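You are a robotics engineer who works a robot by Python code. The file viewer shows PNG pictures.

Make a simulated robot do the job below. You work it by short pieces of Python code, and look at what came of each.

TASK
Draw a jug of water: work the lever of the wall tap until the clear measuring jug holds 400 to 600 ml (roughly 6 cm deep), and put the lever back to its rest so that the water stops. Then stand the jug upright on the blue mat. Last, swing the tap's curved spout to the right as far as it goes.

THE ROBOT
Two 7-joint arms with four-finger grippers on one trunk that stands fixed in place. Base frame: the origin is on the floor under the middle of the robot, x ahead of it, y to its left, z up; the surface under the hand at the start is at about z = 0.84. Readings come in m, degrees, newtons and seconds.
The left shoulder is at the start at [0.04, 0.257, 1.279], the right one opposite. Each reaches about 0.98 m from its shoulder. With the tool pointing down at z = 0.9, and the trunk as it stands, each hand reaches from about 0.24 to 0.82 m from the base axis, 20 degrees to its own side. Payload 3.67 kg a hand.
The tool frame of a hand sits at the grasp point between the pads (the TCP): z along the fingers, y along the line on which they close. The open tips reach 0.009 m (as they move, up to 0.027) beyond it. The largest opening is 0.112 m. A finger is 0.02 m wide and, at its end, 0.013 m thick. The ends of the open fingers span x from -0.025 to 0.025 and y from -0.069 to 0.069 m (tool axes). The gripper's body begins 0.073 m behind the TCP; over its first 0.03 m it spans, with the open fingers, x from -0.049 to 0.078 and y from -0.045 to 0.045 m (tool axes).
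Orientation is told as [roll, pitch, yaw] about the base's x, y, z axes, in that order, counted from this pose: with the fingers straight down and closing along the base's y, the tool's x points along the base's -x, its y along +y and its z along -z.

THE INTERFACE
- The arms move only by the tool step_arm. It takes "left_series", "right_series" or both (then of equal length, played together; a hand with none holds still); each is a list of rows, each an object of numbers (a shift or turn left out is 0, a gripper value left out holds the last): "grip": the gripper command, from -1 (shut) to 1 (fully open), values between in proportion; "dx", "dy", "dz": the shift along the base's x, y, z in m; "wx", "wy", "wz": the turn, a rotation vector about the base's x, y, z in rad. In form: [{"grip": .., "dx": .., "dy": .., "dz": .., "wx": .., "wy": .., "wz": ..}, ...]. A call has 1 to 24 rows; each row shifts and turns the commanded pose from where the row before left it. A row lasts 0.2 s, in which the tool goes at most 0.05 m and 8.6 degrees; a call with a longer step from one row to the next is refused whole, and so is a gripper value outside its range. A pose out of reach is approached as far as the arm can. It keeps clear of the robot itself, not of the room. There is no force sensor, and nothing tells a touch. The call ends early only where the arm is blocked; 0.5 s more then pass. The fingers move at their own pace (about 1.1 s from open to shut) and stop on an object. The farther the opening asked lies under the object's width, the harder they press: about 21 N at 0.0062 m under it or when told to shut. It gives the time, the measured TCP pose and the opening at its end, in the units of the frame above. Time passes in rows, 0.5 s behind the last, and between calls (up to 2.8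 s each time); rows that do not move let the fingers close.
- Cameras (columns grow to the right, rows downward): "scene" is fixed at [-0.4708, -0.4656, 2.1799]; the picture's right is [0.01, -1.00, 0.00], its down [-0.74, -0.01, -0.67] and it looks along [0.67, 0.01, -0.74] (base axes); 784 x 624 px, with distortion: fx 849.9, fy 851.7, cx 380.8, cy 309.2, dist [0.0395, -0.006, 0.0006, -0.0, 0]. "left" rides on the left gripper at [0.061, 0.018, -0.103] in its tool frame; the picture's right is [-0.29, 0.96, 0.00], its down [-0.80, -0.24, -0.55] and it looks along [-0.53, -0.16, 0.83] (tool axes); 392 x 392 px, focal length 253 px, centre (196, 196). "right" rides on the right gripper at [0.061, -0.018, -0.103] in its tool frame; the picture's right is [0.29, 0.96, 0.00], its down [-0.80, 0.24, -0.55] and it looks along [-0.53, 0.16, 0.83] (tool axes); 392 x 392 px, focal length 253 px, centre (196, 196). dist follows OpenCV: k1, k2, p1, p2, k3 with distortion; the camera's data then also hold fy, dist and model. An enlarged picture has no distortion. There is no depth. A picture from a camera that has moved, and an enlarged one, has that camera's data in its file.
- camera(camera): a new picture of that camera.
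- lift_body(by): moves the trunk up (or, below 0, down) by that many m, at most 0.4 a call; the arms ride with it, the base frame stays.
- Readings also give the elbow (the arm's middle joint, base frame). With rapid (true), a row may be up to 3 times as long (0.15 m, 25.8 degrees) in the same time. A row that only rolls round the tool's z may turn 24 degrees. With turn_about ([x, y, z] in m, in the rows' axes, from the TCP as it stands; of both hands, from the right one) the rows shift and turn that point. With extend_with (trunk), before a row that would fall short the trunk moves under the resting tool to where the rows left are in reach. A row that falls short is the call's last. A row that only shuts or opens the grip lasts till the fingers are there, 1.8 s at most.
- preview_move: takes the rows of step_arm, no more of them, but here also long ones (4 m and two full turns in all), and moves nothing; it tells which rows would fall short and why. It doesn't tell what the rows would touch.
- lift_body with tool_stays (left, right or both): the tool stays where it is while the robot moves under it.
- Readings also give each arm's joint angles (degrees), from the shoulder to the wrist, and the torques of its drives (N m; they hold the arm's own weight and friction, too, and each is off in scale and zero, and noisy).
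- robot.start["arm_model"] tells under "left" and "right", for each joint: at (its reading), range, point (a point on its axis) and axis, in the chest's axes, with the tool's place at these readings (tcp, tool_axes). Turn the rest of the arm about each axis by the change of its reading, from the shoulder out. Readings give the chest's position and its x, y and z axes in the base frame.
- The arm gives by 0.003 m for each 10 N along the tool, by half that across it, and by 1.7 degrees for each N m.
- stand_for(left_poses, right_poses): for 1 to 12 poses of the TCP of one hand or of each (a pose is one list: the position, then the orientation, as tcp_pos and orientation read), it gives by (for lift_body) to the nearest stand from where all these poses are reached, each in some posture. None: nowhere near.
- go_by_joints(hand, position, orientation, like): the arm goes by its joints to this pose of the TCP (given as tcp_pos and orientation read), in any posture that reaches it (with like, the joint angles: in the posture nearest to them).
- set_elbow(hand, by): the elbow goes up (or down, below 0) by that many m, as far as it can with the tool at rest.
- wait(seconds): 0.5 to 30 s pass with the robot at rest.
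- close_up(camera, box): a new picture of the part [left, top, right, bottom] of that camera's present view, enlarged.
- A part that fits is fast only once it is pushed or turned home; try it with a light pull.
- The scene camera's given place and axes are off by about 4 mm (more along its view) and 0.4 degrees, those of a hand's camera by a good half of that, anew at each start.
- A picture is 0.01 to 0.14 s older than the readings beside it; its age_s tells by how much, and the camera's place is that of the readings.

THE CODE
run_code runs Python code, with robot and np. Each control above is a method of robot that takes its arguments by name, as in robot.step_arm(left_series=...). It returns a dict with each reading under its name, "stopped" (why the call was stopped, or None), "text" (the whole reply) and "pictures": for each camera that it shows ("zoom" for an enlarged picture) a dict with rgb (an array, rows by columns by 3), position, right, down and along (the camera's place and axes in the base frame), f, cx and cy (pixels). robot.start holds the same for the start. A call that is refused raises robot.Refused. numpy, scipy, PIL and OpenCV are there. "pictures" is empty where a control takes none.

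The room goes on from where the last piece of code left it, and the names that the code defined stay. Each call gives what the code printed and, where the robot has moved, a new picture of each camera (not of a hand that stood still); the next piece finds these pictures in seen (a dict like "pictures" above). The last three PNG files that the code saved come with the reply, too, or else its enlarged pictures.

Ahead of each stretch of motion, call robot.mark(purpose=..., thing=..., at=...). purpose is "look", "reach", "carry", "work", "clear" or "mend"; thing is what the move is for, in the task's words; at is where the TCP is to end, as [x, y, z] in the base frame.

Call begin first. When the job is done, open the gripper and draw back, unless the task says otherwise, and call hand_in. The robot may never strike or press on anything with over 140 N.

Request:
begin()

```text
The code runs in /workdir/runs/start0.
time: 0.0
left_tcp_pos: [0.5072, -0.012, 1.3105]
left_orientation: [0.0, 0.0, 0.1]
left_opening: 0.1121
left_joint angles: [112.4, 19.2, -82.0, 86.6, -69.2, 105.8, -108.2]
left_joint torques: [22.36, 2.08, 10.82, -4.59, -0.09, -0.01, 0.25]
left_elbow: [0.3578, 0.3422, 1.4165]
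right_tcp_pos: [0.3162, -0.3987, 1.3078]
right_orientation: [-0.1, 0.2, 0.0]
right_opening: 0.112
right_joint angles: [41.8, 100.2, -2.5, 126.8, -57.7, 115.2, -139.9]
right_joint torques: [7.38, 11.77, 9.46, -3.34, -0.1, 0.04, 0.04]
right_elbow: [0.0228, -0.6037, 1.3469]
trunk travel left (down, up): [-0.4, 0.114]
chest position: [0.0045, -0.0024, 1.2776]
chest axes: [[1.0, 0.0002, -0.0036], [-0.0002, 1.0, 0.0018], [0.0036, -0.0018, 1.0]]
at 0 s; pictures: scene, right, left
```

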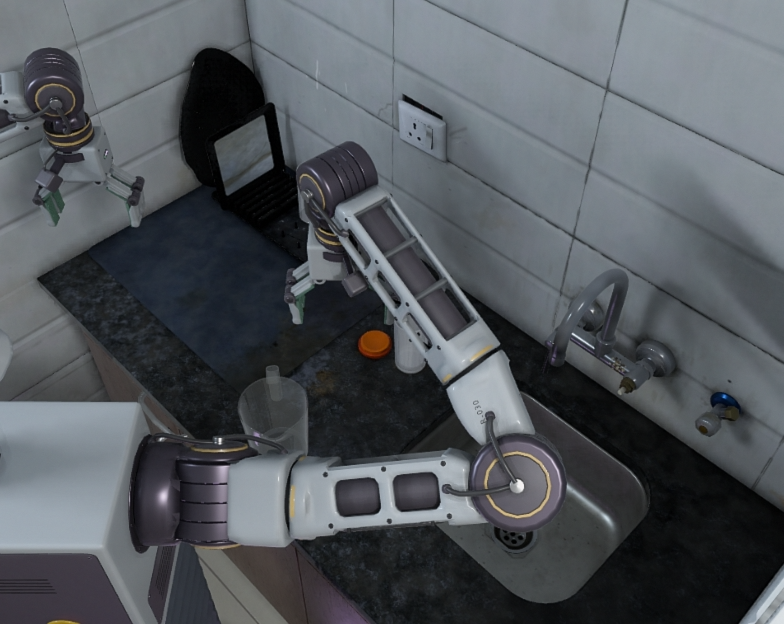

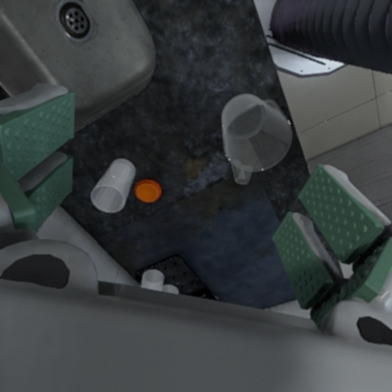

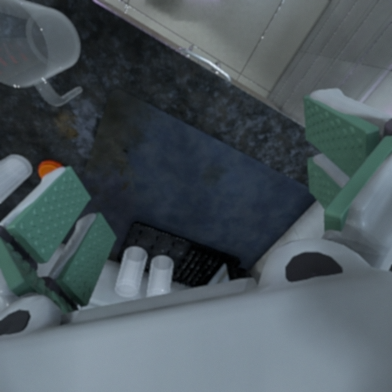

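```python
import json
from PIL import Image
print({k:(v if k not in('pictures',) else None) for k,v in robot.start.items() if k!='text'})
for c,p in robot.start['pictures'].items():
    print(c,{k:v for k,v in p.items() if k!='rgb'})
z1=robot.close_up(camera='scene',box=[520,250,760,450])
z2=robot.close_up(camera='scene',box=[200,330,360,490])
print({k:v for k,v in z1['pictures']['zoom'].items() if k!='rgb'}, z1['pictures']['zoom']['rgb'].shape)
```

```text
{'stopped': None, 'time': 0.0, 'left_tcp_pos': [0.5072, -0.012, 1.3105], 'left_orientation': [0.0, 0.0, 0.1], 'left_opening': 0.1121, 'left_joint angles': [112.4, 19.2, -82.0, 86.6, -69.2, 105.8, -108.2], 'left_joint torques': [22.36, 2.08, 10.82, -4.59, -0.09, -0.01, 0.25], 'left_elbow': [0.3578, 0.3422, 1.4165], 'right_tcp_pos': [0.3162, -0.3987, 1.3078], 'right_orientation': [-0.1, 0.2, 0.0], 'right_opening': 0.112, 'right_joint angles': [41.8, 100.2, -2.5, 126.8, -57.7, 115.2, -139.9], 'right_joint torques': [7.38, 11.77, 9.46, -3.34, -0.1, 0.04, 0.04], 'right_elbow': [0.0228, -0.6037, 1.3469], 'trunk travel left (down, up)': [-0.4, 0.114], 'chest position': [0.0045, -0.0024, 1.2776], 'chest axes': [[1.0, 0.0002, -0.0036], [-0.0002, 1.0, 0.0018], [0.0036, -0.0018, 1.0]], 'pictures': None, 'arm_model': {'left': {'at': [112.35, 19.24, -81.99, 86.61, -69.21, 105.8, -108.19], 'range': [[-66.0, 170.0], [-23.0, 147.0], [-147.0, 147.0], [2.0, 144.0], [-164.0, 164.0], [-115.0, 115.0], [-172.0, 172.0]], 'point': [[0.0354, 0.1834, 0.0007], [0.0354, 0.2588, 0.0006], [0.1274, 0.2936, 0.0387], [0.3499, 0.3446, 0.1359], [0.4158, 0.2403, 0.1825], [0.497, -0.0079, 0.2576], [0.4973, -0.008, 0.2026]], 'axis': [[0.0, -1.0, 0.0018], [-0.3836, 0.0016, 0.9235], [-0.8719, -0.3301, -0.3616], [0.4223, -0.1331, -0.8966], [-0.2989, 0.9134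, -0.2764], [0.9499, 0.3124, 0.0051], [-0.0062, 0.0025, 1.0]], 'slides': [False, False, False, False, False, False, False], 'tcp': [0.4984, -0.0084, 0.0361], 'tool_axes': [[-1.0, -0.0003, -0.0062], [-0.0003, 1.0, -0.0025], [0.0062, -0.0025, -1.0]]}, 'right': {'at': [41.77, 100.21, -2.54, 126.81, -57.69, 115.25, -139.91], 'range': [[-66.0, 170.0], [-23.0, 147.0], [-147.0, 147.0], [2.0, 144.0], [-164.0, 164.0], [-115.0, 115.0], [-172.0, 172.0]], 'point': [[0.0354, -0.1788, 0.0014], [0.0354, -0.2543, 0.0015], [0.0229, -0.358, 0.0156], [0.0187, -0.6003, 0.069], [0.1187, -0.5512, 0.1396], [0.3059, -0.3925, 0.2562], [0.3062, -0.3927, 0.2012]], 'axis': [[0.0, -1.0, 0.0018], [-0.7434, -0.0012, -0.6688], [-0.1186, -0.9839, 0.1336], [-0.6246, 0.1785, 0.7603], [0.6891, 0.5841, 0.429], [-0.6445, 0.7646, -0.0059], [0.0059, -0.0028, -1.0]], 'slides': [False, False, False, False, False, False, False], 'tcp': [0.3072, -0.3932, 0.0347], 'tool_axes': [[-1.0, -0.0007, -0.0059], [-0.0006, 1.0, -0.0028], [0.0059, -0.0028, -1.0]]}}}
scene {'position': array([-0.4708, -0.4656,  2.1799]), 'right': array([ 0.0076, -1.    ,  0.    ]), 'down': array([-0.745 , -0.0056, -0.6671]), 'along': array([ 0.667,  0.005, -0.745]), 'f': 849.9, 'cx': 380.8, 'cy': 309.2, 'fy': 851.7, 'dist': array([ 0.0395, -0.006 ,  0.0006, -0.    ,  0.    ]), 'model': 'radial', 'age_s': 0.019}
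right {'position': array([ 0.2552, -0.4159,  1.4122]), 'right': array([-2.907e-01,  9.569e-01,  4.000e-04]), 'down': array([0.7976, 0.2421, 0.5525]), 'along': array([ 0.5285,  0.161 , -0.8335]), 'f': 252.8, 'cx': 196.0, 'cy': 196.0, 'age_s': 0.051}
left {'position': array([0.4479, 0.0047, 1.4138]), 'right': array([ 2.880e-01,  9.576e-01, -1.000e-04]), 'down': array([ 0.7986, -0.2401,  0.552 ]), 'along': array([ 0.5286, -0.159 , -0.8338]), 'f': 252.8, 'cx': 196.0, 'cy': 196.0, 'age_s': 0.035}
{'position': array([-0.4708, -0.4656,  2.1799]), 'right': array([ 0.0076, -1.    ,  0.    ]), 'down': array([-0.745 , -0.0056, -0.6671]), 'along': array([ 0.667,  0.005, -0.745]), 'f': 2687.2, 'cx': -422.6, 'cy': 186.5, 'age_s': 0.019} (630, 784, 3)
at 0 s; pictures: 002_zoom.png, 003_zoom.png
```

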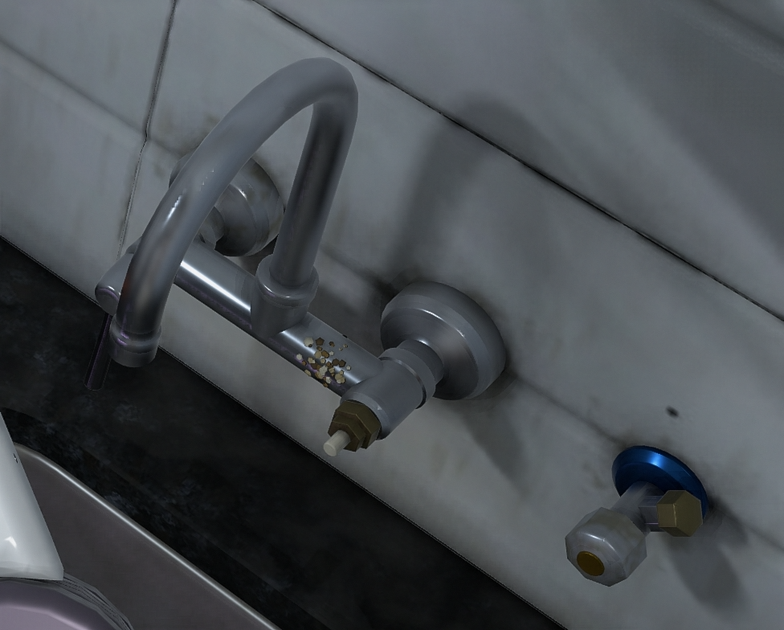

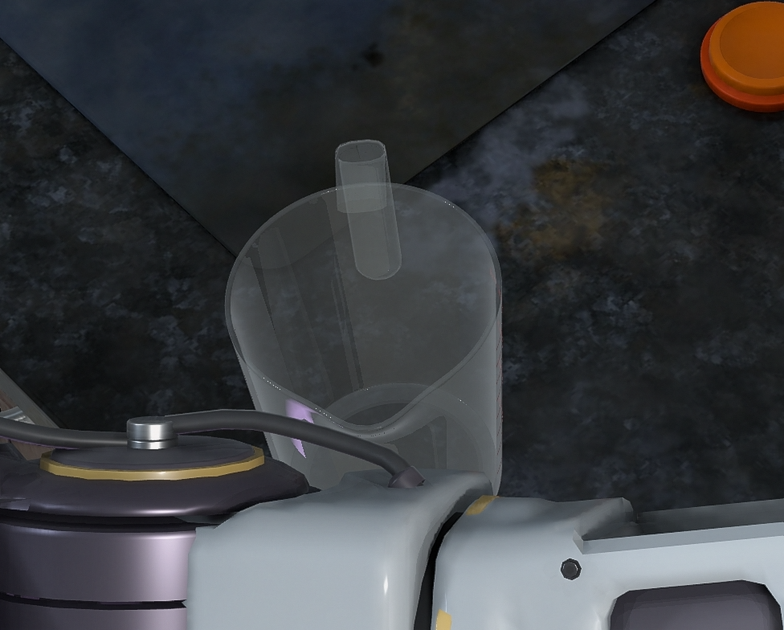

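```python
z3=robot.close_up(camera='scene',box=[530,300,610,390])
z4=robot.close_up(camera='right',box=[200,80,310,200])
z5=robot.close_up(camera='left',box=[0,0,120,120])
```

```text
at 0 s; pictures: 004_zoom.png, 005_zoom.png, 006_zoom.png
```

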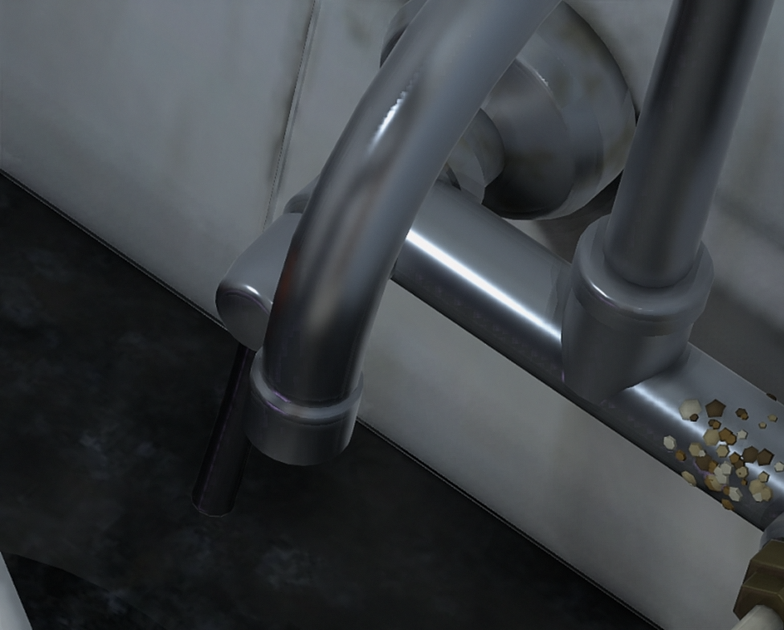

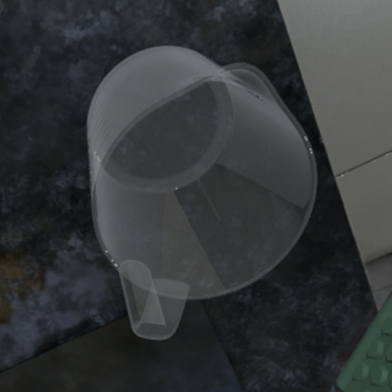

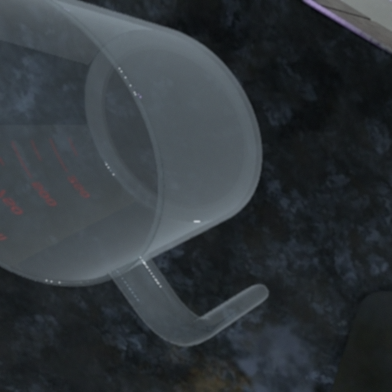

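```python
import cv2
from scipy.spatial.transform import Rotation as Rot
np.set_printoptions(precision=4,suppress=True)
def ray(p,u,v):
    if 'dist' in p and p.get('dist') is not None:
        K=np.array([[p['f'],0,p['cx']],[0,p.get('fy',p['f']),p['cy']],[0,0,1]])
        x,y=cv2.undistortPoints(np.array([[[u,v]]],float),K,np.array(p['dist']))[0,0]
    else:
        x,y=(u-p['cx'])/p['f'],(v-p['cy'])/p['f']
    d=x*np.array(p['right'])+y*np.array(p['down'])+np.array(p['along'])
    return np.array(p['position']),d/np.linalg.norm(d)
def onz(p,u,v,z):
    o,d=ray(p,u,v); return o+d*(z-o[2])/d[2]
def onplane(p,u,v,p0,n):
    o,d=ray(p,u,v); return o+d*np.dot(np.array(p0)-o,n)/np.dot(d,n)
def tri(*obs):
    A=np.zeros((3,3));b=np.zeros(3);rs=[]
    for p,u,v in obs:
        o,d=ray(p,u,v);M=np.eye(3)-np.outer(d,d);A+=M;b+=M@o;rs.append((o,M))
    x=np.linalg.solve(A,b)
    return x,[round(float(np.linalg.norm(M@(x-o))),4) for o,M in rs]
def proj(p,X):
    X=np.atleast_2d(X)-np.array(p['position'])
    c=np.stack([X@p['right'],X@p['down'],X@p['along']],1)
    if 'dist' in p and p.get('dist') is not None:
        K=np.array([[p['f'],0,p['cx']],[0,p.get('fy',p['f']),p['cy']],[0,0,1]])
        return cv2.projectPoints(c,np.zeros(3),np.zeros(3),K,np.array(p['dist']))[0][:,0]
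    return np.stack([p['cx']+p['f']*c[:,0]/c[:,2],p['cy']+p['f']*c[:,1]/c[:,2]],1)
S0=robot.start['pictures']['scene'];R0=robot.start['pictures']['right'];L0=robot.start['pictures']['left']
Z1,Z2,Z3,Z4,Z5=[z['pictures']['zoom'] for z in (z1,z2,z3,z4,z5)]
print('orange lid',tri((S0,374.5,341),(R0,148,191),(L0,51,170)))
print('drain',tri((S0,514,538),(R0,75,19)))
print('mat near corner',onz(Z2,303,305,.84),onz(L0,113,88,.84),onz(Z4,200,300,.84))
print('mat left corner',tri((S0,89,251),(L0,312,190)))
print('wall foot',[onz(Z1,*uv,.84) for uv in [(0,237),(160,350),(568,628)]], onz(S0,760,530,.84))
print('left wall foot',onz(S0,40,277,.84),onz(S0,200,187,.84))
print('counter front',onz(S0,40,279,.84),onz(S0,130,383,.84),onz(S0,350,600,.84))
print('handle top corner',tri((Z2,361,151),(Z4,153,333),(Z5,190,335)))
print('handle bottom',tri((Z2,377,268),(Z4,135,270),(Z5,260,292)))
print('spout tip',tri((Z2,367,440),(Z4,255,66)))
```

```text
orange lid (array([ 0.6337, -0.4375,  0.8444]), [0.0077, 0.0053, 0.0065])
drain (array([ 0.3277, -0.7248,  0.6062]), [0.0009, 0.0009])
mat near corner [ 0.475  -0.2224  0.84  ] [ 0.4977 -0.1942  0.84  ] [ 0.5025 -0.1797  0.84  ]
mat left corner (array([0.8517, 0.1806, 0.8838]), [0.0038, 0.0038])
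wall foot [array([ 0.6863, -0.7351,  0.84  ]), array([ 0.5923, -0.8274,  0.84  ]), array([ 0.3874, -1.0372,  0.84  ])] [ 0.2302 -1.1064  0.84  ]
left wall foot [0.8173 0.2859 0.84  ] [ 1.122  -0.0158  0.84  ]
counter front [0.8113 0.2843 0.84  ] [0.5318 0.0328 0.84  ] [ 0.0997 -0.4116  0.84  ]
handle top corner (array([ 0.4799, -0.2549,  0.9597]), [0.0071, 0.0066, 0.0015])
handle bottom (array([ 0.4793, -0.253 ,  0.8673]), [0.0076, 0.0064, 0.0022])
spout tip (array([ 0.3089, -0.2754,  0.9841]), [0.0077, 0.0077])
at 0 s; pictures: none, as the robot has not moved
```

```python
n=np.array([-1,1,0])/2**.5; t=np.array([-1,-1,0])/2**.5   # n out of wall, t to the right along the wall
W0=np.array([0.5923,-0.8274,0.84])
def wl(X): X=np.array(X)-W0; return np.array([X@t,X@n,X[2]+.84])
fr=onplane(Z1,448,335,W0,n); fl=onplane(Z1,232,196,W0,n)
print('flanges',fr,fl,wl(fr),wl(fl),np.linalg.norm(fr-fl))
print('spindle tip',wl(onz(Z1,331,449,fr[2])),'left cap',wl(onz(Z3,243,315,fl[2])))
mid=(fr+fl)/2
for nm,uv in dict(hub=(285,325),hubtop=(288,278),top=(315,62),nozzle=(133,355)).items():
    print(nm,wl(onplane(Z1,*uv,mid,t)),onplane(Z1,*uv,mid,t))
for nm,uv in dict(levtop=(246,350),levend=(213,505)).items():
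    print(nm,wl(onplane(Z3,*uv,fl,t)),onplane(Z3,*uv,fl,t))
z6=robot.close_up(camera='scene',box=[390,370,680,624])
z7=robot.close_up(camera='right',box=[0,0,170,170])
z8=robot.close_up(camera='scene',box=[20,140,420,420])
Z6,Z7,Z8=[z['pictures']['zoom'] for z in (z6,z7,z8)]
```

```text
flanges [ 0.474  -0.9457  1.0042] [ 0.5783 -0.8414  1.003 ] [ 0.1673 -0.      1.0042] [0.0198 0.     1.003 ] 0.1475859609547786
spindle tip [0.1671 0.1124 1.0042] left cap [0.017  0.1145 1.003 ]
hub [0.0935 0.0458 0.9877] [ 0.4938 -0.8612  0.9877]
hubtop [0.0935 0.0612 1.0423] [ 0.4829 -0.8503  1.0423]
top [0.0935 0.1065 1.2445] [ 0.4509 -0.8183  1.2445]
nozzle [0.0935 0.2177 1.1133] [ 0.3722 -0.7396  1.1133]
levtop [0.0198 0.1138 0.9907] [ 0.4978 -0.7609  0.9907]
levend [0.0198 0.1122 0.9242] [ 0.499  -0.7621  0.9242]
at 0 s; pictures: 007_zoom.png, 008_zoom.png, 009_zoom.png
```

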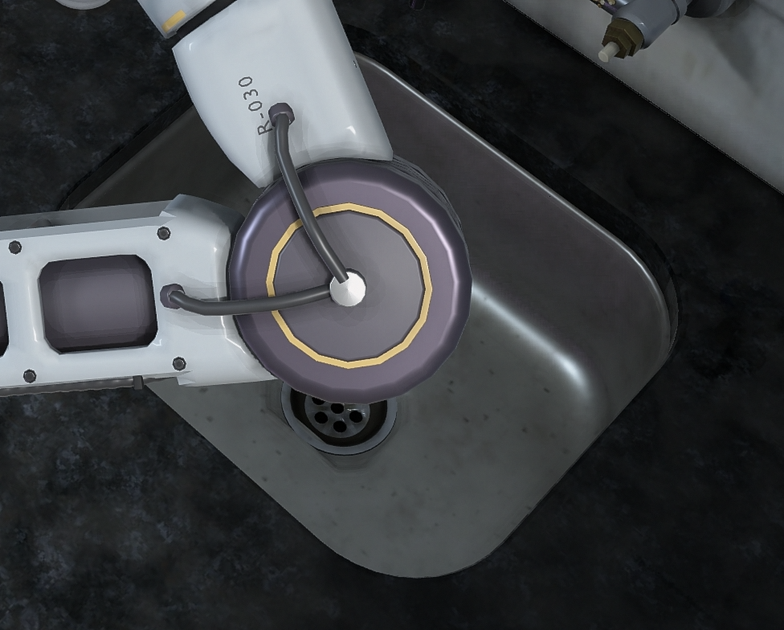

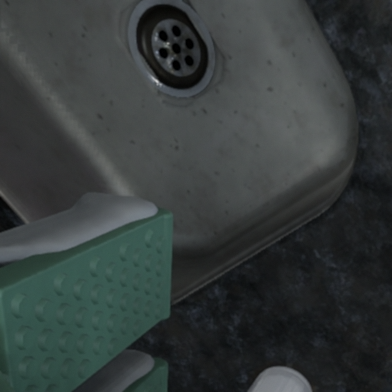

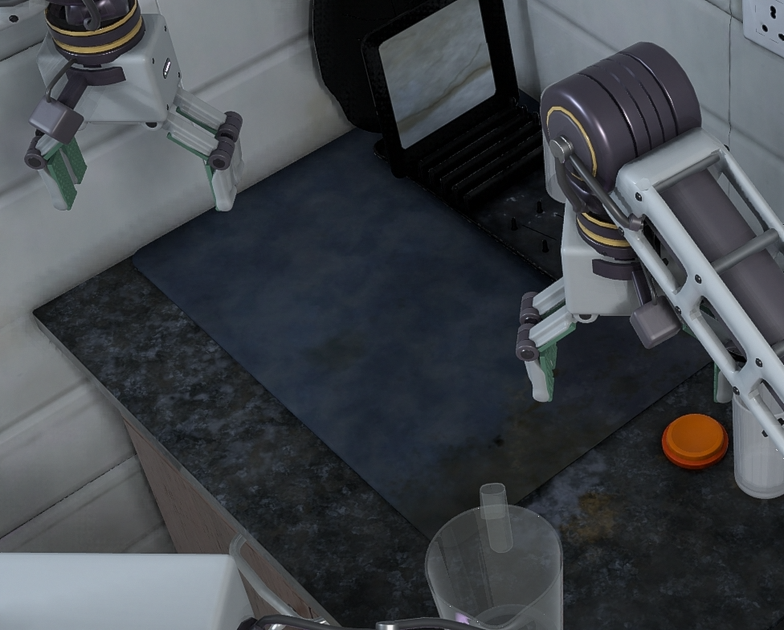

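```python
def rect(p,z,x0,x1,y0,y1,res=0.001):
    xs=np.arange(x1,x0,-res);ys=np.arange(y1,y0,-res)
    XX,YY=np.meshgrid(xs,ys,indexing='ij')
    P=np.stack([XX.ravel(),YY.ravel(),np.full(XX.size,z)],1)
    uv=proj(p,P).reshape(XX.shape+(2,)).astype(np.float32)
    return cv2.remap(np.ascontiguousarray(p['rgb']),uv[...,0],uv[...,1],cv2.INTER_LINEAR)
def gam(im,g=0.6): return (255*(im/255.)**g).astype(np.uint8)
za=robot.close_up(camera='scene',box=[200,250,440,480])['pictures']['zoom']
zb=robot.close_up(camera='right',box=[110,80,320,290])['pictures']['zoom']
zc=robot.close_up(camera='left',box=[0,0,220,220])['pictures']['zoom']
ims=[gam(rect(p,.84,.25,.75,-.55,-.05)) for p in (za,zb,zc)]
Image.fromarray(np.hstack(ims)).save('rect.png')
```

```text
at 0 s; pictures: rect.png
```

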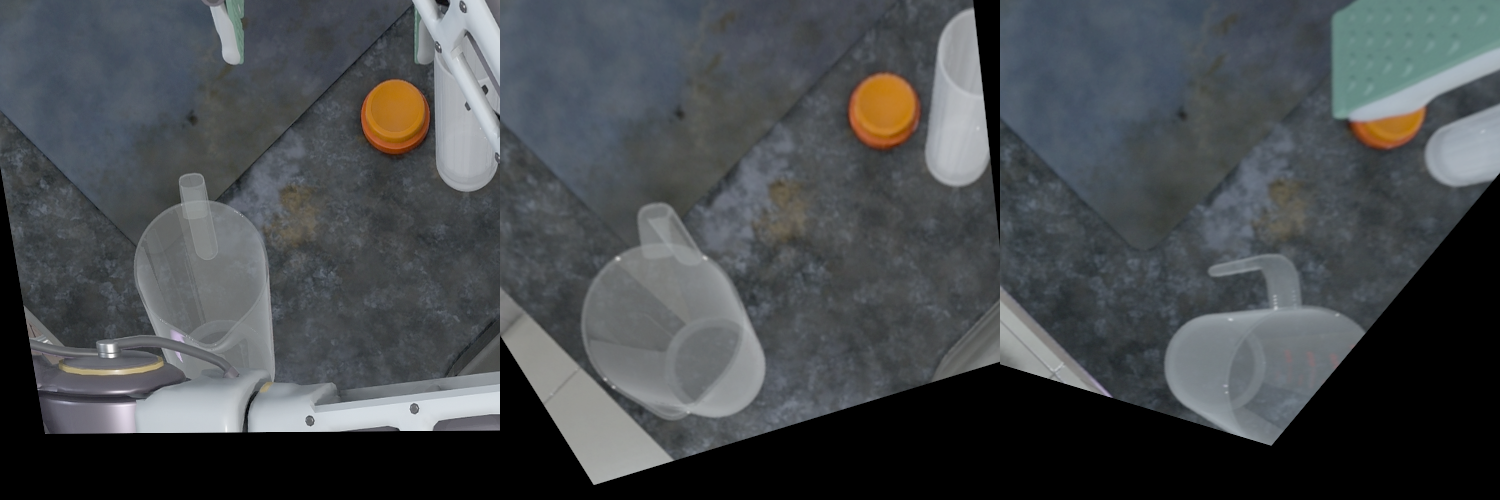

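```python
from scipy.optimize import least_squares
def g(im): 
    a=cv2.cvtColor(im,cv2.COLOR_RGB2GRAY).astype(np.float32); return cv2.GaussianBlur(a,(0,0),1.0)-cv2.GaussianBlur(a,(0,0),8)
def shift(a,b,r,c,h=25,s=20):
    tp=a[r-h:r+h,c-h:c+h]; w=b[r-h-s:r+h+s,c-h-s:c+h+s]
    m=cv2.matchTemplate(w,tp,cv2.TM_CCOEFF_NORMED); i,j=np.unravel_index(m.argmax(),m.shape)
    return i-s,j-s,round(float(m.max()),2)
G=[g(i) for i in ims]
for r,c in [(115,180),(200,280),(250,340),(220,70),(300,360),(120,100),(170,240)]:
    print((r,c),'R->S',shift(G[1],G[0],r,c),'R->L',shift(G[1],G[2],r,c))
```

```text
(115, 180) R->S (np.int64(5), np.int64(13), 0.98) R->L (np.int64(1), np.int64(3), 0.98)
(200, 280) R->S (np.int64(5), np.int64(11), 0.98) R->L (np.int64(-1), np.int64(0), 0.98)
(250, 340) R->S (np.int64(5), np.int64(11), 0.96) R->L (np.int64(-1), np.int64(-1), 0.97)
(220, 70) R->S (np.int64(4), np.int64(12), 0.92) R->L (np.int64(-1), np.int64(1), 0.98)
(300, 360) R->S (np.int64(5), np.int64(10), 0.98) R->L (np.int64(-3), np.int64(-1), 0.29)
(120, 100) R->S (np.int64(5), np.int64(13), 0.94) R->L (np.int64(1), np.int64(3), 0.94)
(170, 240) R->S (np.int64(6), np.int64(11), 0.94) R->L (np.int64(0), np.int64(0), 0.97)
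at 0 s; pictures: none, as the robot has not moved
```

```python
SP=np.array(S0['position'])
# true point / apparent point pairs
pairs=[((115,180),(5,12)),((200,280),(5.5,11)),((250,340),(5.5,11.5)),((220,70),(4.5,11.5)),((120,100),(4.5,11.5)),((170,240),(6,11))]
T=np.array([[.75-r*.001,-.05-c*.001,.84] for (r,c),_ in pairs]);A=np.array([[.75-(r+a)*.001,-.05-(c+b)*.001,.84] for (r,c),(a,b) in pairs])
def res(x):
    R=Rot.from_rotvec(x[:3]);o=SP+x[3:]
    d=R.apply(A-SP);P=o+d*((.84-o[2])/d[:,2])[:,None]
    return np.r_[(P-T)[:,:2].ravel()/.002,x[:3]/.005,x[3:]/.004]
sol=least_squares(res,np.zeros(6)).x;print(sol)
def fix(p):
    q=dict(p);R=Rot.from_rotvec(sol[:3])
    for k in('right','down','along'):q[k]=R.apply(p[k])
    q['position']=np.array(p['position'])+sol[3:];return q
print('handle top corner',tri((fix(Z2),361,151),(Z4,153,333),(Z5,190,335)))
print('handle bottom',tri((fix(Z2),377,268),(Z4,135,270),(Z5,260,292)))
print('spout tip',tri((fix(Z2),367,440),(Z4,255,66)))
print('drain',tri((fix(Z6),337,408),(Z7,176,47)))
rimS=[(226,300),(240,255),(290,205),(360,183),(430,193),(480,230),(499,285),(490,330),(240,350)]
rimR=[(92,200),(105,250),(170,298),(230,292),(290,250),(316,180),(305,135),(105,150)]
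rimL=[(160,200),(150,140),(110,55),(135,262),(70,286),(10,268)]
def rr(x):
    o=[]
    for p,pts in((fix(Z2),rimS),(Z4,rimR),(Z5,rimL)):
        for uv in pts:
            P=onz(p,*uv,x[2]);o.append(np.hypot(*(P[:2]-x[:2]))-x[3])
    return o
s=least_squares(rr,[.38,-.26,.98,.06]);print('rim',s.x,s.fun)
footR=[(90,105),(110,68),(160,45),(200,55)];footL=[(262,160),(245,105),(205,50),(250,200)]
for p,pts in((Z4,footR),(Z5,footL)):
    print([np.hypot(*(onz(p,*uv,.84)[:2]-s.x[:2])).round(4) for uv in pts])
```

```text
[ 0.0033 -0.002   0.0041  0.0009  0.0021  0.0003]
handle top corner (array([ 0.4795, -0.251 ,  0.964 ]), [0.0014, 0.0017, 0.0017])
handle bottom (array([ 0.4787, -0.2491,  0.8725]), [0.0014, 0.0012, 0.001])
spout tip (array([ 0.3109, -0.2702,  0.9831]), [0.0028, 0.0028])
drain (array([ 0.3265, -0.7088,  0.6368]), [0.0002, 0.0002])
rim [ 0.3839 -0.2641  0.9856  0.0598] [-0.0005 -0.0007 -0.0002 -0.0002 -0.0005 -0.0008 -0.0007  0.0003 -0.001
 -0.0002 -0.0017  0.0002  0.0002  0.0008  0.0009  0.0009  0.0015  0.0006
 -0.0016 -0.0004  0.0018  0.0018 -0.0003]
[np.float64(0.0499), np.float64(0.0514), np.float64(0.0508), np.float64(0.0496)]
[np.float64(0.0512), np.float64(0.0465), np.float64(0.0471), np.float64(0.0523)]
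at 0 s; pictures: none, as the robot has not moved
```

```python
F1,F3,F6,F8,FS=map(fix,(Z1,Z3,Z6,Z8,S0))
wf=np.array([onz(F1,*uv,.84) for uv in [(0,237),(160,350),(568,628)]]);print(wf, wf[:,0]-wf[:,1])
W0=wf[1].copy()
def wl(X): X=np.array(X)-W0; return np.array([X@t,X@n,X[2]+.84])
def lw(a,b,z): P=W0+a*t+b*n; P[2]=z; return P
fr=onplane(F1,448,335,W0,n); fl=onplane(F1,232,196,W0,n); mid=(fr+fl)/2
print('flanges',wl(fr),wl(fl))
for nm,uv in dict(hubtop=(288,278),top=(315,62),nozzle=(133,355)).items():
    print(nm,wl(onplane(F1,*uv,mid,t)),onplane(F1,*uv,mid,t))
for nm,uv in dict(cap=(243,315),levtop=(246,350),levend=(213,505)).items():
    print(nm,wl(onplane(F3,*uv,fl,t)),onplane(F3,*uv,fl,t))
print('sink edge S',np.array([wl(onz(F6,*uv,.84)) for uv in [(150,390),(330,545),(430,578),(500,550),(660,365),(678,310),(640,220),(450,85),(190,85),(65,200)]]))
print('sink edge R',np.array([wl(onz(Z7,*uv,.84)) for uv in [(310,10),(355,110),(345,190),(300,232),(180,300)]]))
print('drain',wl([0.3265,-0.7088,0.6368]))
print('mat',[onz(F8,*uv,.84) for uv in [(132,260),(360,128),(420,530),(700,372)]])
print('glass',tri((FS,410,366),(R0,122,170)),onz(FS,410,366,.84),wl(onz(FS,410,366,.84)))
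print('jug',wl([.384,-.264,.84]))
```

```text
[[ 0.6925 -0.7241  0.84  ]
 [ 0.5984 -0.8168  0.84  ]
 [ 0.3935 -1.0272  0.84  ]] [1.4166 1.4152 1.4206]
flanges [0.1684 0.     1.0047] [0.0205 0.     1.0033]
hubtop [0.0944 0.0602 1.0416] [ 0.4891 -0.8411  1.0416]
top [0.0944 0.1033 1.2419] [ 0.4586 -0.8106  1.2419]
nozzle [0.0944 0.2152 1.1104] [ 0.3795 -0.7315  1.1104]
cap [0.0205 0.1187 1.0089] [ 0.5    -0.7474  1.0089]
levtop [0.0205 0.1132 0.9901] [ 0.5039 -0.7513  0.9901]
levend [0.0205 0.112  0.9241] [ 0.5047 -0.7521  0.9241]
sink edge S [[ 0.0682  0.4476  0.84  ]
 [ 0.2267  0.4445  0.84  ]
 [ 0.2863  0.4154  0.84  ]
 [ 0.3066  0.3678  0.84  ]
 [ 0.3034  0.1804  0.84  ]
 [ 0.2877  0.1349  0.84  ]
 [ 0.2261  0.0918  0.84  ]
 [ 0.054   0.0945  0.84  ]
 [-0.0863  0.2375  0.84  ]
 [-0.0808  0.3802  0.84  ]]
sink edge R [[ 0.0435  0.4454  0.84  ]
 [-0.0299  0.4391  0.84  ]
 [-0.0782  0.3965  0.84  ]
 [-0.0888  0.3386  0.84  ]
 [-0.0854  0.1932  0.84  ]]
drain [0.1159 0.2687 0.6368]
mat [array([0.9018, 0.2153, 0.84  ]), array([ 1.1376, -0.0112,  0.84  ]), array([ 0.5217, -0.1633,  0.84  ]), array([ 0.7349, -0.4381,  0.84  ])]
glass (array([ 0.6126, -0.5099,  0.8074]), [0.0047, 0.0047]) [ 0.5829 -0.5052  0.84  ] [-0.2094  0.2313  0.84  ]
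jug [-0.2393  0.5425  0.84  ]
at 0 s; pictures: none, as the robot has not moved
```

```python
zs=fix(robot.close_up(camera='scene',box=[535,260,660,385])['pictures']['zoom'])
im=gam(zs['rgb'],.7);Image.fromarray(im).save('sp.png');print(im.shape,zs['f'])
```

```text
(630, 784, 3) 4296.3
at 0 s; pictures: sp.png
```

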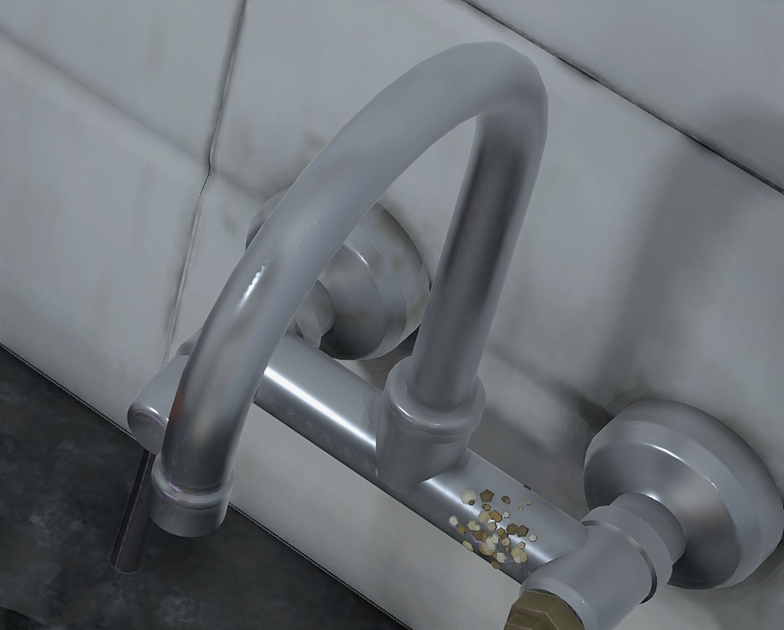

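```python
edge=[(409,370),(475,385),(433,280),(497,297),(458,185),(524,200),(546,130),(548,100),(530,58),(490,42),(440,52),(380,95),(330,143),(285,200),(240,260),(197,340),(172,410),(161,465),(228,478),(238,440),(262,375),(300,305),(345,243),(390,187),(430,148),(472,120)]
def spline(x):
    tt,nn,az,z0,R,r=x
    e=np.cos(az)*n+np.sin(az)*t; B=lw(tt,nn,0)
    P=[B+[0,0,z] for z in np.linspace(1.02,z0,60)]
    P+=[B+e*(R-R*np.cos(a))+[0,0,z0+R*np.sin(a)] for a in np.linspace(0,np.pi,200)]
    P+=[B+e*2*R+[0,0,z0-d] for d in np.linspace(0,.08,50)]
    return np.array(P)
def sres(x):
    P=spline(x);o=[]
    for uv in edge:
        oo,d=ray(zs,*uv);Q=P-oo;o.append(np.linalg.norm(Q-np.outer(Q@d,d),axis=1).min()-x[5])
    return np.r_[o,(x[0]-.0944)]
s=least_squares(sres,[.0944,.06,0,1.15,.078,.011],x_scale=[.01,.01,.1,.01,.01,.01]);print(s.x,np.degrees(s.x[2]),s.fun)
x=s.x;e=np.cos(x[2])*n+np.sin(x[2])*t;NZ=lw(x[0],x[1],0)+e*2*x[4];print(NZ,wl(NZ))
print(wl(onplane(zs,187,513,NZ,np.cross(e,[0,0,1]))))
```

```text
[0.0945 0.0619 0.0069 1.1592 0.0795 0.0109] 0.3974706634425513 [-0.0006  0.0012  0.0001 -0.0005  0.0009 -0.0014 -0.0001  0.0004  0.0007
  0.0001  0.0003 -0.0003 -0.0001 -0.0005  0.0005  0.0003 -0.0001 -0.0007
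 -0.0004 -0.0003 -0.0003 -0.0003  0.0003  0.0001  0.0002  0.0008  0.0001]
[ 0.3746 -0.7282  0.    ] [0.0956 0.2209 0.    ]
[0.0956 0.2189 1.117 ]
at 0 s; pictures: none, as the robot has not moved
```

```python
from scipy.interpolate import PchipInterpolator
from scipy.spatial.transform import Slerp, RotationSpline
RD=Rot.from_matrix(np.diag([-1.,1,-1]))
def ori2R(o): return Rot.from_euler('xyz',o,degrees=True)*RD
def R2ori(R): return (R*RD.inv()).as_euler('xyz',degrees=True)
def pose(r): return np.array(r['right_tcp_pos']),ori2R(r['right_orientation'])
def Rz(a): return Rot.from_euler('z',a,degrees=True)
def Rax(ax,a): return Rot.from_rotvec(np.array(ax)/np.linalg.norm(ax)*np.radians(a))
# pad geometry from the right camera
p0,r0=pose(robot.start)
for uv,s_ in [((326,165),1),((296,196),1),((291,212),1),((273,238),1),((343,262),1),((384,228),1),((307,308),1),((74,93),-1),((74,137),-1)]:
    X=onplane(R0,*uv,p0+r0.apply([0,s_*.056,0]),r0.apply([0,1,0]));print(uv,r0.inv().apply(X-p0))
def rows_from(P,Rs,G=None):
    rows=[]
    for i in range(1,len(P)):
        d=P[i]-P[i-1];w=(Rs[i]*Rs[i-1].inv()).as_rotvec()
        row=dict(dx=float(d[0]),dy=float(d[1]),dz=float(d[2]),wx=float(w[0]),wy=float(w[1]),wz=float(w[2]))
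        if G is not None and G[i] is not None: row['grip']=float(G[i])
        rows.append(row)
    return rows
def path(wps,vmax=.04,wmax=7.5,N=None,ease=(.2,.25)):
    # smooth path through poses; returns per-row poses
    P=np.array([w[0] for w in wps],float);Rs=Rot.concatenate([w[1] for w in wps])
    c=[max(np.linalg.norm(P[i+1]-P[i])/vmax,np.degrees((Rs[i+1]*Rs[i].inv()).magnitude())/wmax,1e-3) for i in range(len(P)-1)]
    s=np.r_[0,np.cumsum(c)];fp=PchipInterpolator(s,P);fr=Slerp(s,Rs)
    ss=np.linspace(0,s[-1],600);PP=fp(ss);RR=fr(np.clip(ss,0,s[-1]))
    cost=np.maximum(np.linalg.norm(np.diff(PP,axis=0),axis=1)/vmax,np.degrees((RR[1:]*RR[:-1].inv()).magnitude())/wmax)
    C=np.r_[0,np.cumsum(cost)]
    u=np.linspace(0,1,1001);v=np.minimum(1,np.minimum((u+.03)/(ease[0]+.03),(1.03-u)/(ease[1]+.03)));S=np.r_[0,np.cumsum((v[1:]+v[:-1])/2)]/1000
    if N is None:N=int(np.ceil(C[-1]/S[-1]))
    q=np.interp(np.interp(np.linspace(0,1,N+1),u,S/S[-1])*C[-1],C,ss)
    return fp(q),fr(np.clip(q,0,s[-1]))
JC=np.array([.384,-.2641,0]);RIM=.9856
def grasp(C,phi,z):
    e=np.array([np.cos(np.radians(phi)),np.sin(np.radians(phi)),0])
    R=Rax(np.cross([0,0,1],e),4)*Rz(phi-270)*RD
    return np.array([C[0],C[1],0])+e*.0555+[0,0,z],R
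gp,gR=grasp(JC,270,RIM-.018);print(gp,R2ori(gR),gR.apply([0,0,1]))
sp,sR=grasp([.372,-.725],135,RIM-.018-.2);print(sp,R2ori(sR))
wps=[(p0,r0),(gp+[0,-.006,.09],gR),(gp,gR),(gp+[0,0,.05],gR),(lw(0.0,.42,1.02),Rz(-100)*gR),(lw(.09,.39,.98),sR),(lw(.095,.36,.83),sR),(sp,sR)]
r=robot.preview_move(right_series=rows_from([w[0] for w in wps],[w[1] for w in wps]));print(r['text'])
```

```text
(326, 165) [0.028  0.056  0.0014]
(296, 196) [0.0049 0.056  0.0086]
(291, 212) [-0.0032  0.056   0.0045]
(273, 238) [-0.0241  0.056   0.0056]
(343, 262) [ 0.0079  0.056  -0.0398]
(384, 228) [ 0.0276  0.056  -0.0425]
(307, 308) [-0.0191  0.056  -0.0419]
(74, 93) [ 0.0276 -0.056  -0.0014]
(74, 137) [ 0.0086 -0.056   0.0003]
[ 0.384  -0.3196  0.9676] [4. 0. 0.] [ 0.      0.0698 -0.9976]
[ 0.3328 -0.6858  0.7676] [   4.    0. -135.]
every row is in reach
at 0 s; pictures: scene
```

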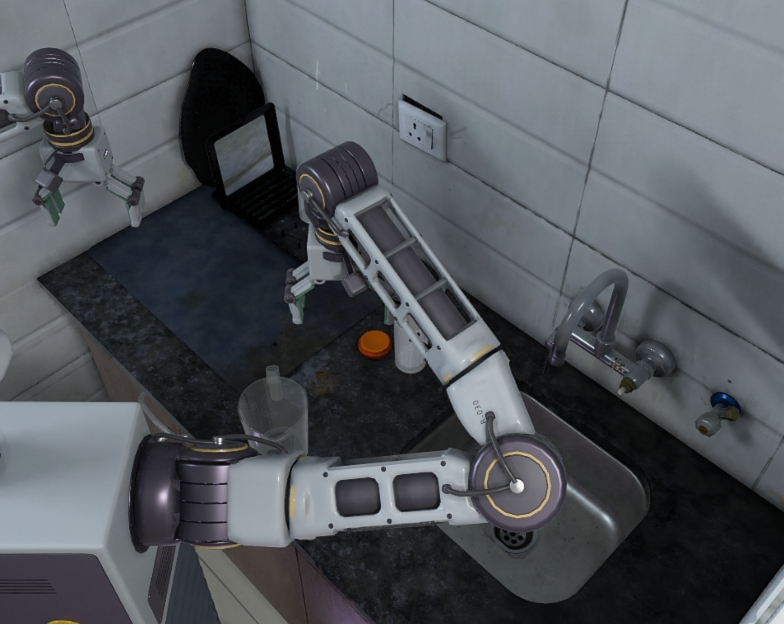

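```python
gp,gR=grasp(JC,274,RIM-.018)
az=gR.apply([0,0,1])
pre=gp-az*.085
P,Rs=path([(p0,r0),(pre-az*.08+[-.008,-.008,0],gR),(pre,gR)],vmax=.045)
robot.mark(purpose='reach',thing='clear measuring jug',at=gp.tolist())
rows=rows_from(P,Rs,[None]+[-.2]*(len(P)-1));print(len(rows))
r=robot.step_arm(right_series=rows);print(r['text'])
cp,cR=P[-1],Rs[-1]
```

```text
8
time: 2.8
left_tcp_pos: [0.507, -0.0121, 1.3107]
left_orientation: [0.0, 0.0, 0.1]
left_opening: 0.1121
left_joint angles: [112.3, 19.2, -82.0, 86.7, -69.2, 105.8, -108.1]
left_joint torques: [21.69, 2.32, 10.84, -4.14, 0.08, 0.12, 0.13]
left_elbow: [0.3578, 0.3422, 1.4165]
right_tcp_pos: [0.3868, -0.3236, 1.0552]
right_orientation: [4.0, 0.1, 3.9]
right_opening: 0.0446
right_joint angles: [-10.9, 106.0, 6.6, 134.6, -79.0, 73.0, -138.7]
right_joint torques: [10.95, 13.13, 10.74, -0.1, 0.06, 0.01, 0.06]
right_elbow: [0.0898, -0.5925, 1.3714]
right joints allow a turn about the tool's z of: [330.0, -30.0]
trunk travel left (down, up): [-0.4, 0.114]
chest position: [0.0063, -0.0019, 1.2789]
chest axes: [[1.0, 0.0, -0.0039], [0.0, 1.0, 0.0016], [0.0039, -0.0016, 1.0]]
at 3 s; pictures: scene, right
```

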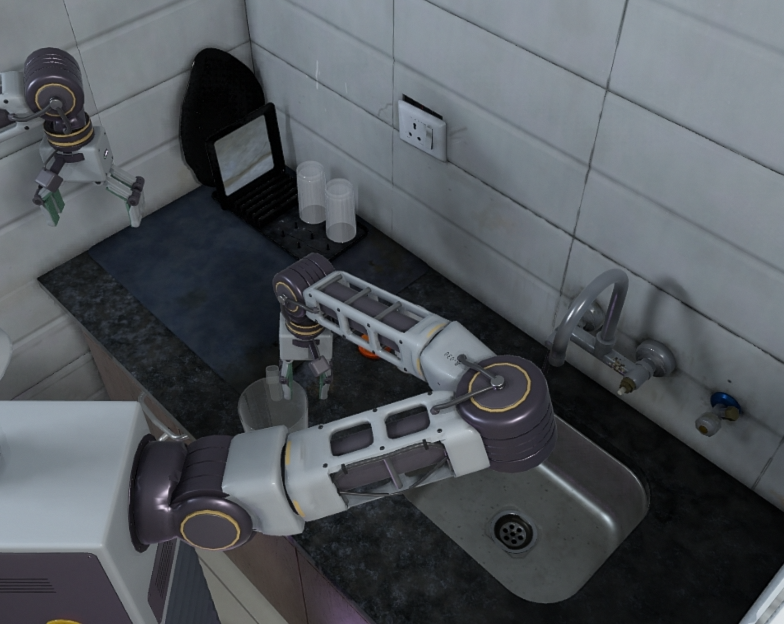

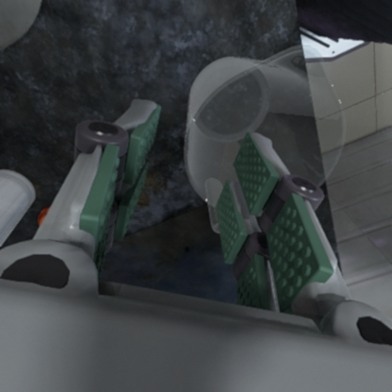

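```python
def overlay(p,curves,fn,sc=2,g_=.7):
    im=cv2.resize(gam(p['rgb'],g_),None,fx=sc,fy=sc,interpolation=cv2.INTER_CUBIC)
    for C,col in curves:
        for u,v in proj(p,C):
            if abs(u)<3000 and abs(v)<3000: cv2.circle(im,(int((u+.5)*sc),int((v+.5)*sc)),1,col,-1)
    Image.fromarray(im).save(fn)
def circ(c,r,z,N=60): a=np.linspace(0,2*np.pi,N,endpoint=False);return np.stack([c[0]+r*np.cos(a),c[1]+r*np.sin(a),np.full(N,z)],1)
overlay(seen['right'],[(circ(JC,.06,RIM),(255,0,0)),(circ(JC,.05,.84),(0,255,0)),(np.array([gp-az*.018]),(255,255,0))],'o.png')
zk=fix(robot.close_up(camera='scene',box=[400,380,670,620])['pictures']['zoom'])
overlay(zk,[(circ([.374,-.727],.05,.64),(255,0,0)),(circ([.374,-.727],.06,.785),(0,255,0))],'o2.png',1)
```

```text
at 3 s; pictures: o.png, o2.png
```

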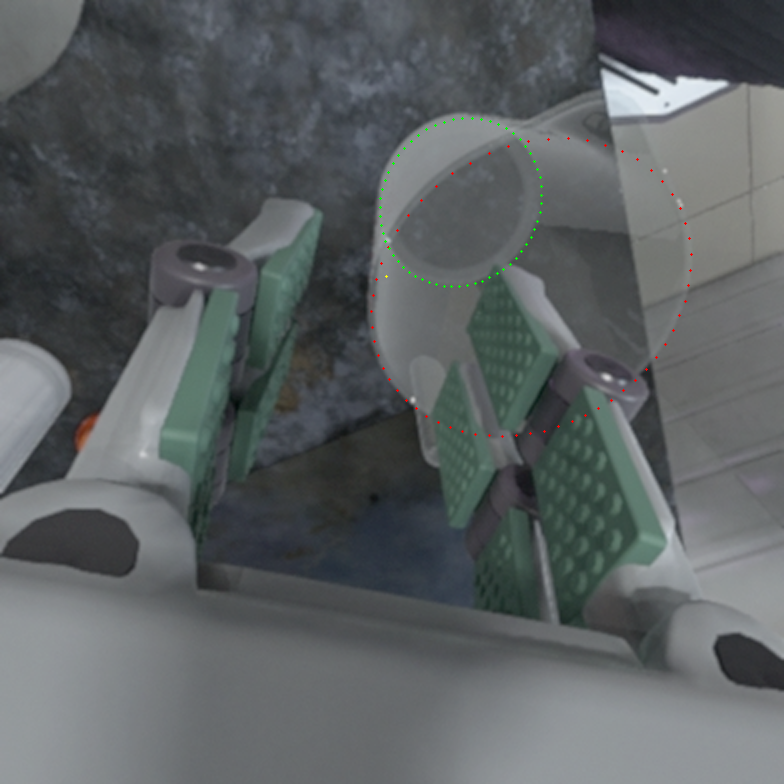

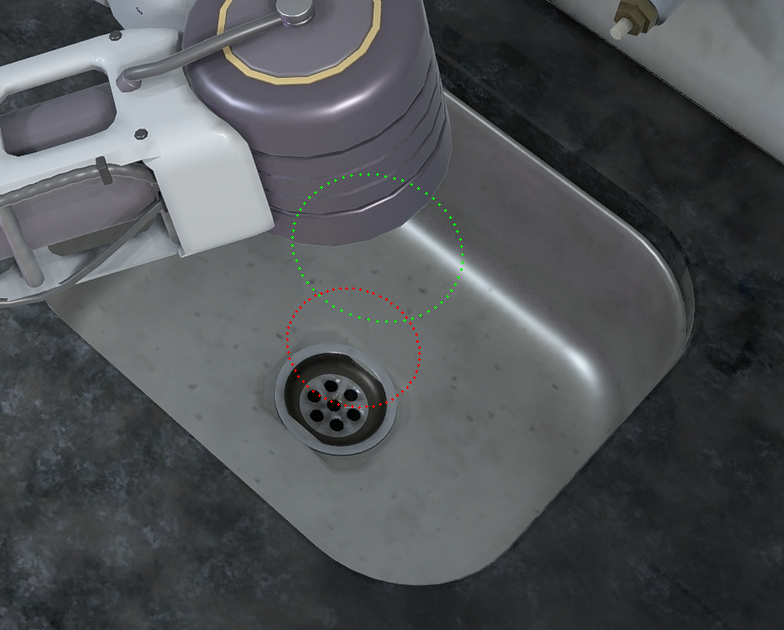

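```python
for z in (.63,.64,.65,.66):
    a=rect(zk,z,.2,.5,-.82,-.52);b=rect(Z7,z,.2,.5,-.82,-.52)
    print(z,[shift(g(a),g(b),r_,c_,h=25,s=15) for r_,c_ in [(174,189),(120,170),(120,130),(200,110)]])
print(tri((zk,333,405),(Z7,176,47)))
a=rect(zk,.645,.2,.5,-.82,-.52,.0005);b=rect(Z7,.645,.2,.5,-.82,-.52,.0005)
Image.fromarray(np.hstack([gam(a),gam(b)])).save('o.png')
P,Rs=path([(cp,cR),(gp,gR)],vmax=.035)
rows=rows_from(P,Rs)+[dict(grip=-1)]
r=robot.step_arm(right_series=rows);print(r['text'])
cp,cR=P[-1],Rs[-1]
```

```text
0.63 [(np.int64(2), np.int64(2), 0.91), (np.int64(5), np.int64(6), 0.91), (np.int64(7), np.int64(5), 0.95), (np.int64(2), np.int64(-12), 0.58)]
0.64 [(np.int64(-2), np.int64(0), 0.92), (np.int64(2), np.int64(3), 0.97), (np.int64(3), np.int64(3), 0.94), (np.int64(-1), np.int64(-12), 0.57)]
0.65 [(np.int64(-6), np.int64(-2), 0.9), (np.int64(-2), np.int64(1), 0.96), (np.int64(-1), np.int64(1), 0.93), (np.int64(-6), np.int64(-13), 0.53)]
0.66 [(np.int64(-10), np.int64(-5), 0.83), (np.int64(-6), np.int64(-1), 0.93), (np.int64(-5), np.int64(-1), 0.93), (np.int64(-4), np.int64(-2), 0.47)]
(array([ 0.3263, -0.7083,  0.6379]), [0.0003, 0.0003])
time: 4.7
left_tcp_pos: [0.5072, -0.0119, 1.3106]
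left_orientation: [0.0, 0.0, 0.1]
left_opening: 0.1121
left_joint angles: [112.3, 19.2, -82.0, 86.7, -69.2, 105.8, -108.1]
left_joint torques: [21.44, 1.36, 10.78, -4.76, 0.0, 0.24, 0.03]
left_elbow: [0.3578, 0.3422, 1.4165]
right_tcp_pos: [0.387, -0.3175, 0.9687]
right_orientation: [4.1, -0.1, 3.9]
right_opening: 0.009
right_joint angles: [-29.2, 110.5, 9.8, 133.1, -87.8, 59.7, -135.1]
right_joint torques: [12.51, 11.7, 10.15, 1.25, -0.06, -0.03, -0.1]
right_elbow: [0.1297, -0.5839, 1.3764]
right joints allow a turn about the tool's z of: [320.0, -30.0]
trunk travel left (down, up): [-0.4, 0.114]
chest position: [0.0066, -0.0018, 1.2789]
chest axes: [[1.0, 0.0001, -0.0042], [0.0, 1.0, 0.0015], [0.0042, -0.0015, 1.0]]
at 5 s; pictures: scene, right, o.png
```

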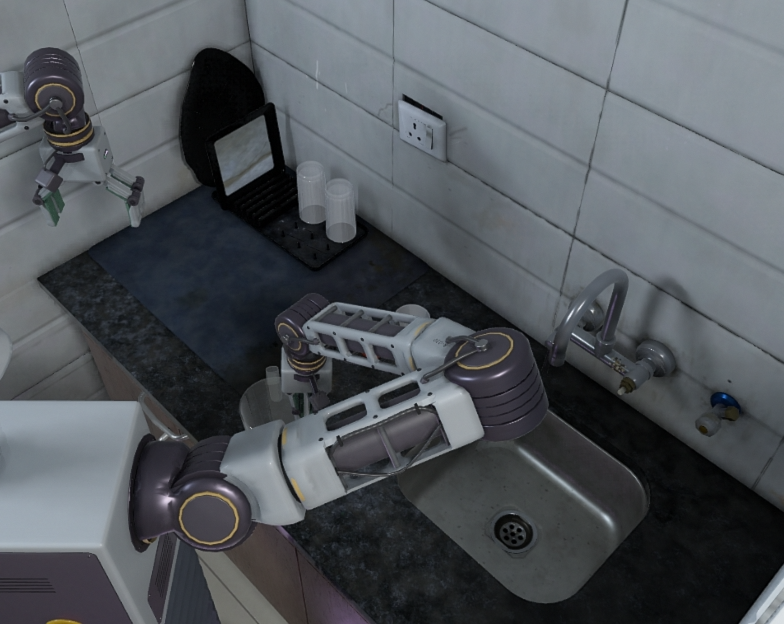

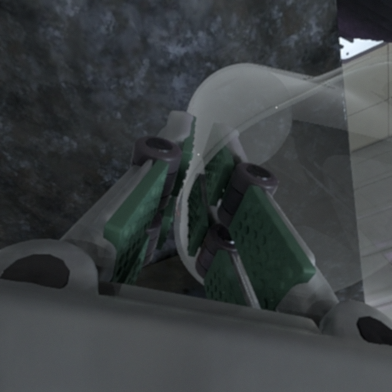

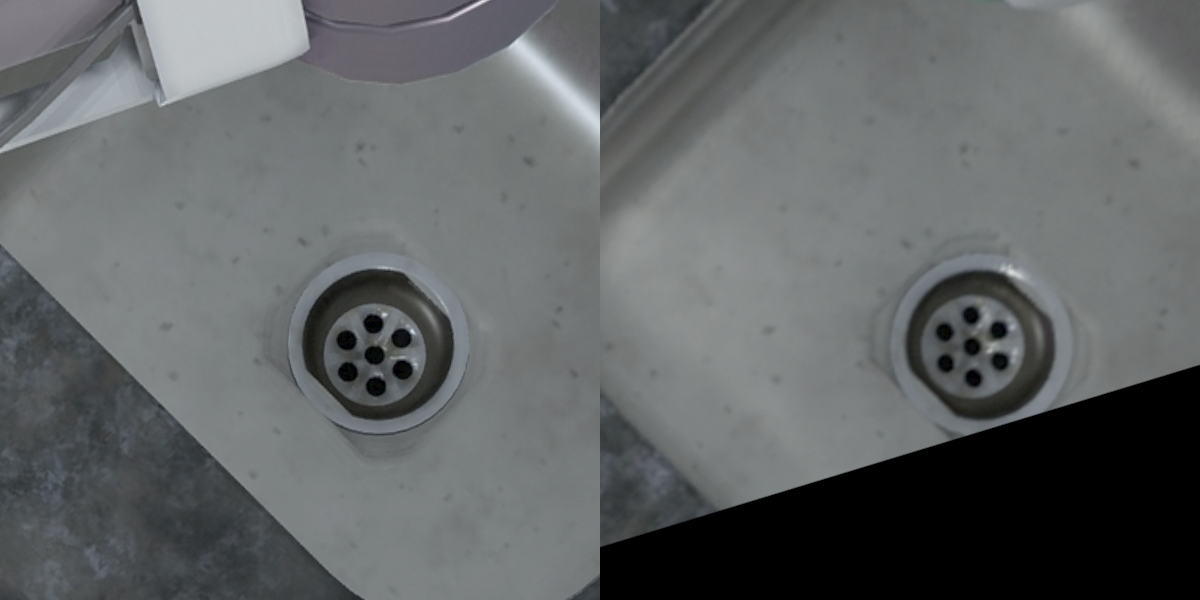

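```python
J0=np.array([JC[0],JC[1],.84]);off=gp-J0;FLOOR=.648
def j2t(J,Rj): return J+Rj.apply(off),Rj*gR
JS=np.array([.380,-.732,FLOOR]);print(wl(JS))
jw=[(J0,Rz(0)),(J0+[-.004,-.012,.04],Rz(-5)),(lw(-.08,.43,.895),Rz(-50)),(lw(.065,.335,.875),Rz(-92)),(lw(.092,.30,.76),Rz(-120)),(lw(.094,.255,.69),Rz(-134)),(JS+[0,0,.014],Rz(-139))]
PJ,RJ=path(jw,vmax=.04,wmax=8.2,N=24,ease=(.12,.15))
TP=[j2t(a,b) for a,b in zip(PJ,RJ)];P=np.array([a for a,b in TP]);Rs=[b for a,b in TP]
rows=rows_from(P,Rs)
for a,b,c,row in zip(PJ[1:],P[1:],Rs[1:],rows): print(wl(a).round(3),wl(b).round(3),wl(b-c.apply([0,0,.22])).round(3),R2ori(c).round(0),round(np.linalg.norm([row['dx'],row['dy'],row['dz']]),3),round(np.degrees(np.linalg.norm([row['wx'],row['wy'],row['wz']])),1))
print(robot.preview_move(right_series=rows)['text'])
```

```text
[0.0944 0.2144 0.648 ]
[-0.237  0.542  0.852] [-0.2    0.5    0.979] [-0.19   0.489  1.199] [4. 0. 3.] 0.012 1.2
[-0.232  0.539  0.872] [-0.194  0.5    1.   ] [-0.183  0.489  1.219] [4. 0. 1.] 0.022 2.2
[-0.219  0.532  0.883] [-0.177  0.496  1.011] [-0.165  0.486  1.23 ] [ 4.  0. -5.] 0.02 6.0
[-0.201  0.519  0.887] [-0.154  0.489  1.015] [-0.141  0.48   1.234] [  4.   0. -12.] 0.024 7.1
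[-0.177  0.502  0.891] [-0.127  0.478  1.018] [-0.113  0.471  1.238] [  4.  -0. -20.] 0.029 7.1
[-0.151  0.482  0.893] [-0.099  0.465  1.02 ] [-0.084  0.46   1.24 ] [  4.  -0. -27.] 0.031 7.1
[-0.124  0.462  0.894] [-0.07   0.451  1.022] [-0.055  0.448  1.241] [  4.   0. -34.] 0.032 7.1
[-0.098  0.442  0.895] [-0.042  0.439  1.022] [-0.027  0.437  1.242] [  4.   0. -41.] 0.03 7.1
[-0.073  0.425  0.895] [-0.017  0.428  1.023] [-0.002  0.429  1.242] [  4.  -0. -48.] 0.027 7.1
[-0.046  0.408  0.894] [0.009 0.418 1.022] [0.024 0.42  1.241] [  4.   0. -55.] 0.028 7.1
[-0.017  0.39   0.892] [0.036 0.406 1.019] [0.051 0.411 1.239] [  4.   0. -62.] 0.03 7.1
[0.012 0.373 0.888] [0.062 0.396 1.016] [0.076 0.402 1.236] [  4.   0. -69.] 0.028 7.1
[0.037 0.356 0.884] [0.084 0.385 1.012] [0.097 0.393 1.231] [  4.   0. -77.] 0.025 7.1
[0.057 0.342 0.879] [0.1   0.377 1.006] [0.112 0.387 1.226] [  4.   0. -84.] 0.019 7.1
[0.069 0.331 0.871] [0.108 0.371 0.998] [0.118 0.382 1.218] [  4.  -0. -91.] 0.013 7.1
[0.077 0.322 0.847] [0.11  0.366 0.975] [0.12  0.378 1.195] [  4.   0. -98.] 0.024 7.1
[0.083 0.314 0.815] [0.111 0.362 0.942] [0.118 0.375 1.162] [   4.   -0. -105.] 0.033 6.9
[0.088 0.306 0.781] [0.11  0.357 0.909] [0.116 0.371 1.128] [   4.    0. -111.] 0.034 6.6
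[0.094 0.296 0.749] [0.11  0.349 0.877] [0.114 0.363 1.096] [   4.    0. -118.] 0.033 6.7
[0.095 0.278 0.719] [0.106 0.333 0.847] [0.109 0.348 1.066] [   4.   -0. -124.] 0.034 5.7
[0.094 0.258 0.693] [0.099 0.313 0.821] [0.101 0.328 1.04 ] [   4.    0. -129.] 0.033 5.5
[0.094 0.238 0.676] [0.097 0.294 0.804] [0.098 0.309 1.023] [   4.    0. -132.] 0.026 3.0
[0.094 0.223 0.667] [0.095 0.279 0.794] [0.096 0.294 1.014] [   4.    0. -134.] 0.018 1.8
[0.094 0.214 0.662] [0.094 0.27  0.79 ] [0.094 0.285 1.009] [   4.    0. -135.] 0.01 1.0
every row is in reach
at 5 s; pictures: scene
```

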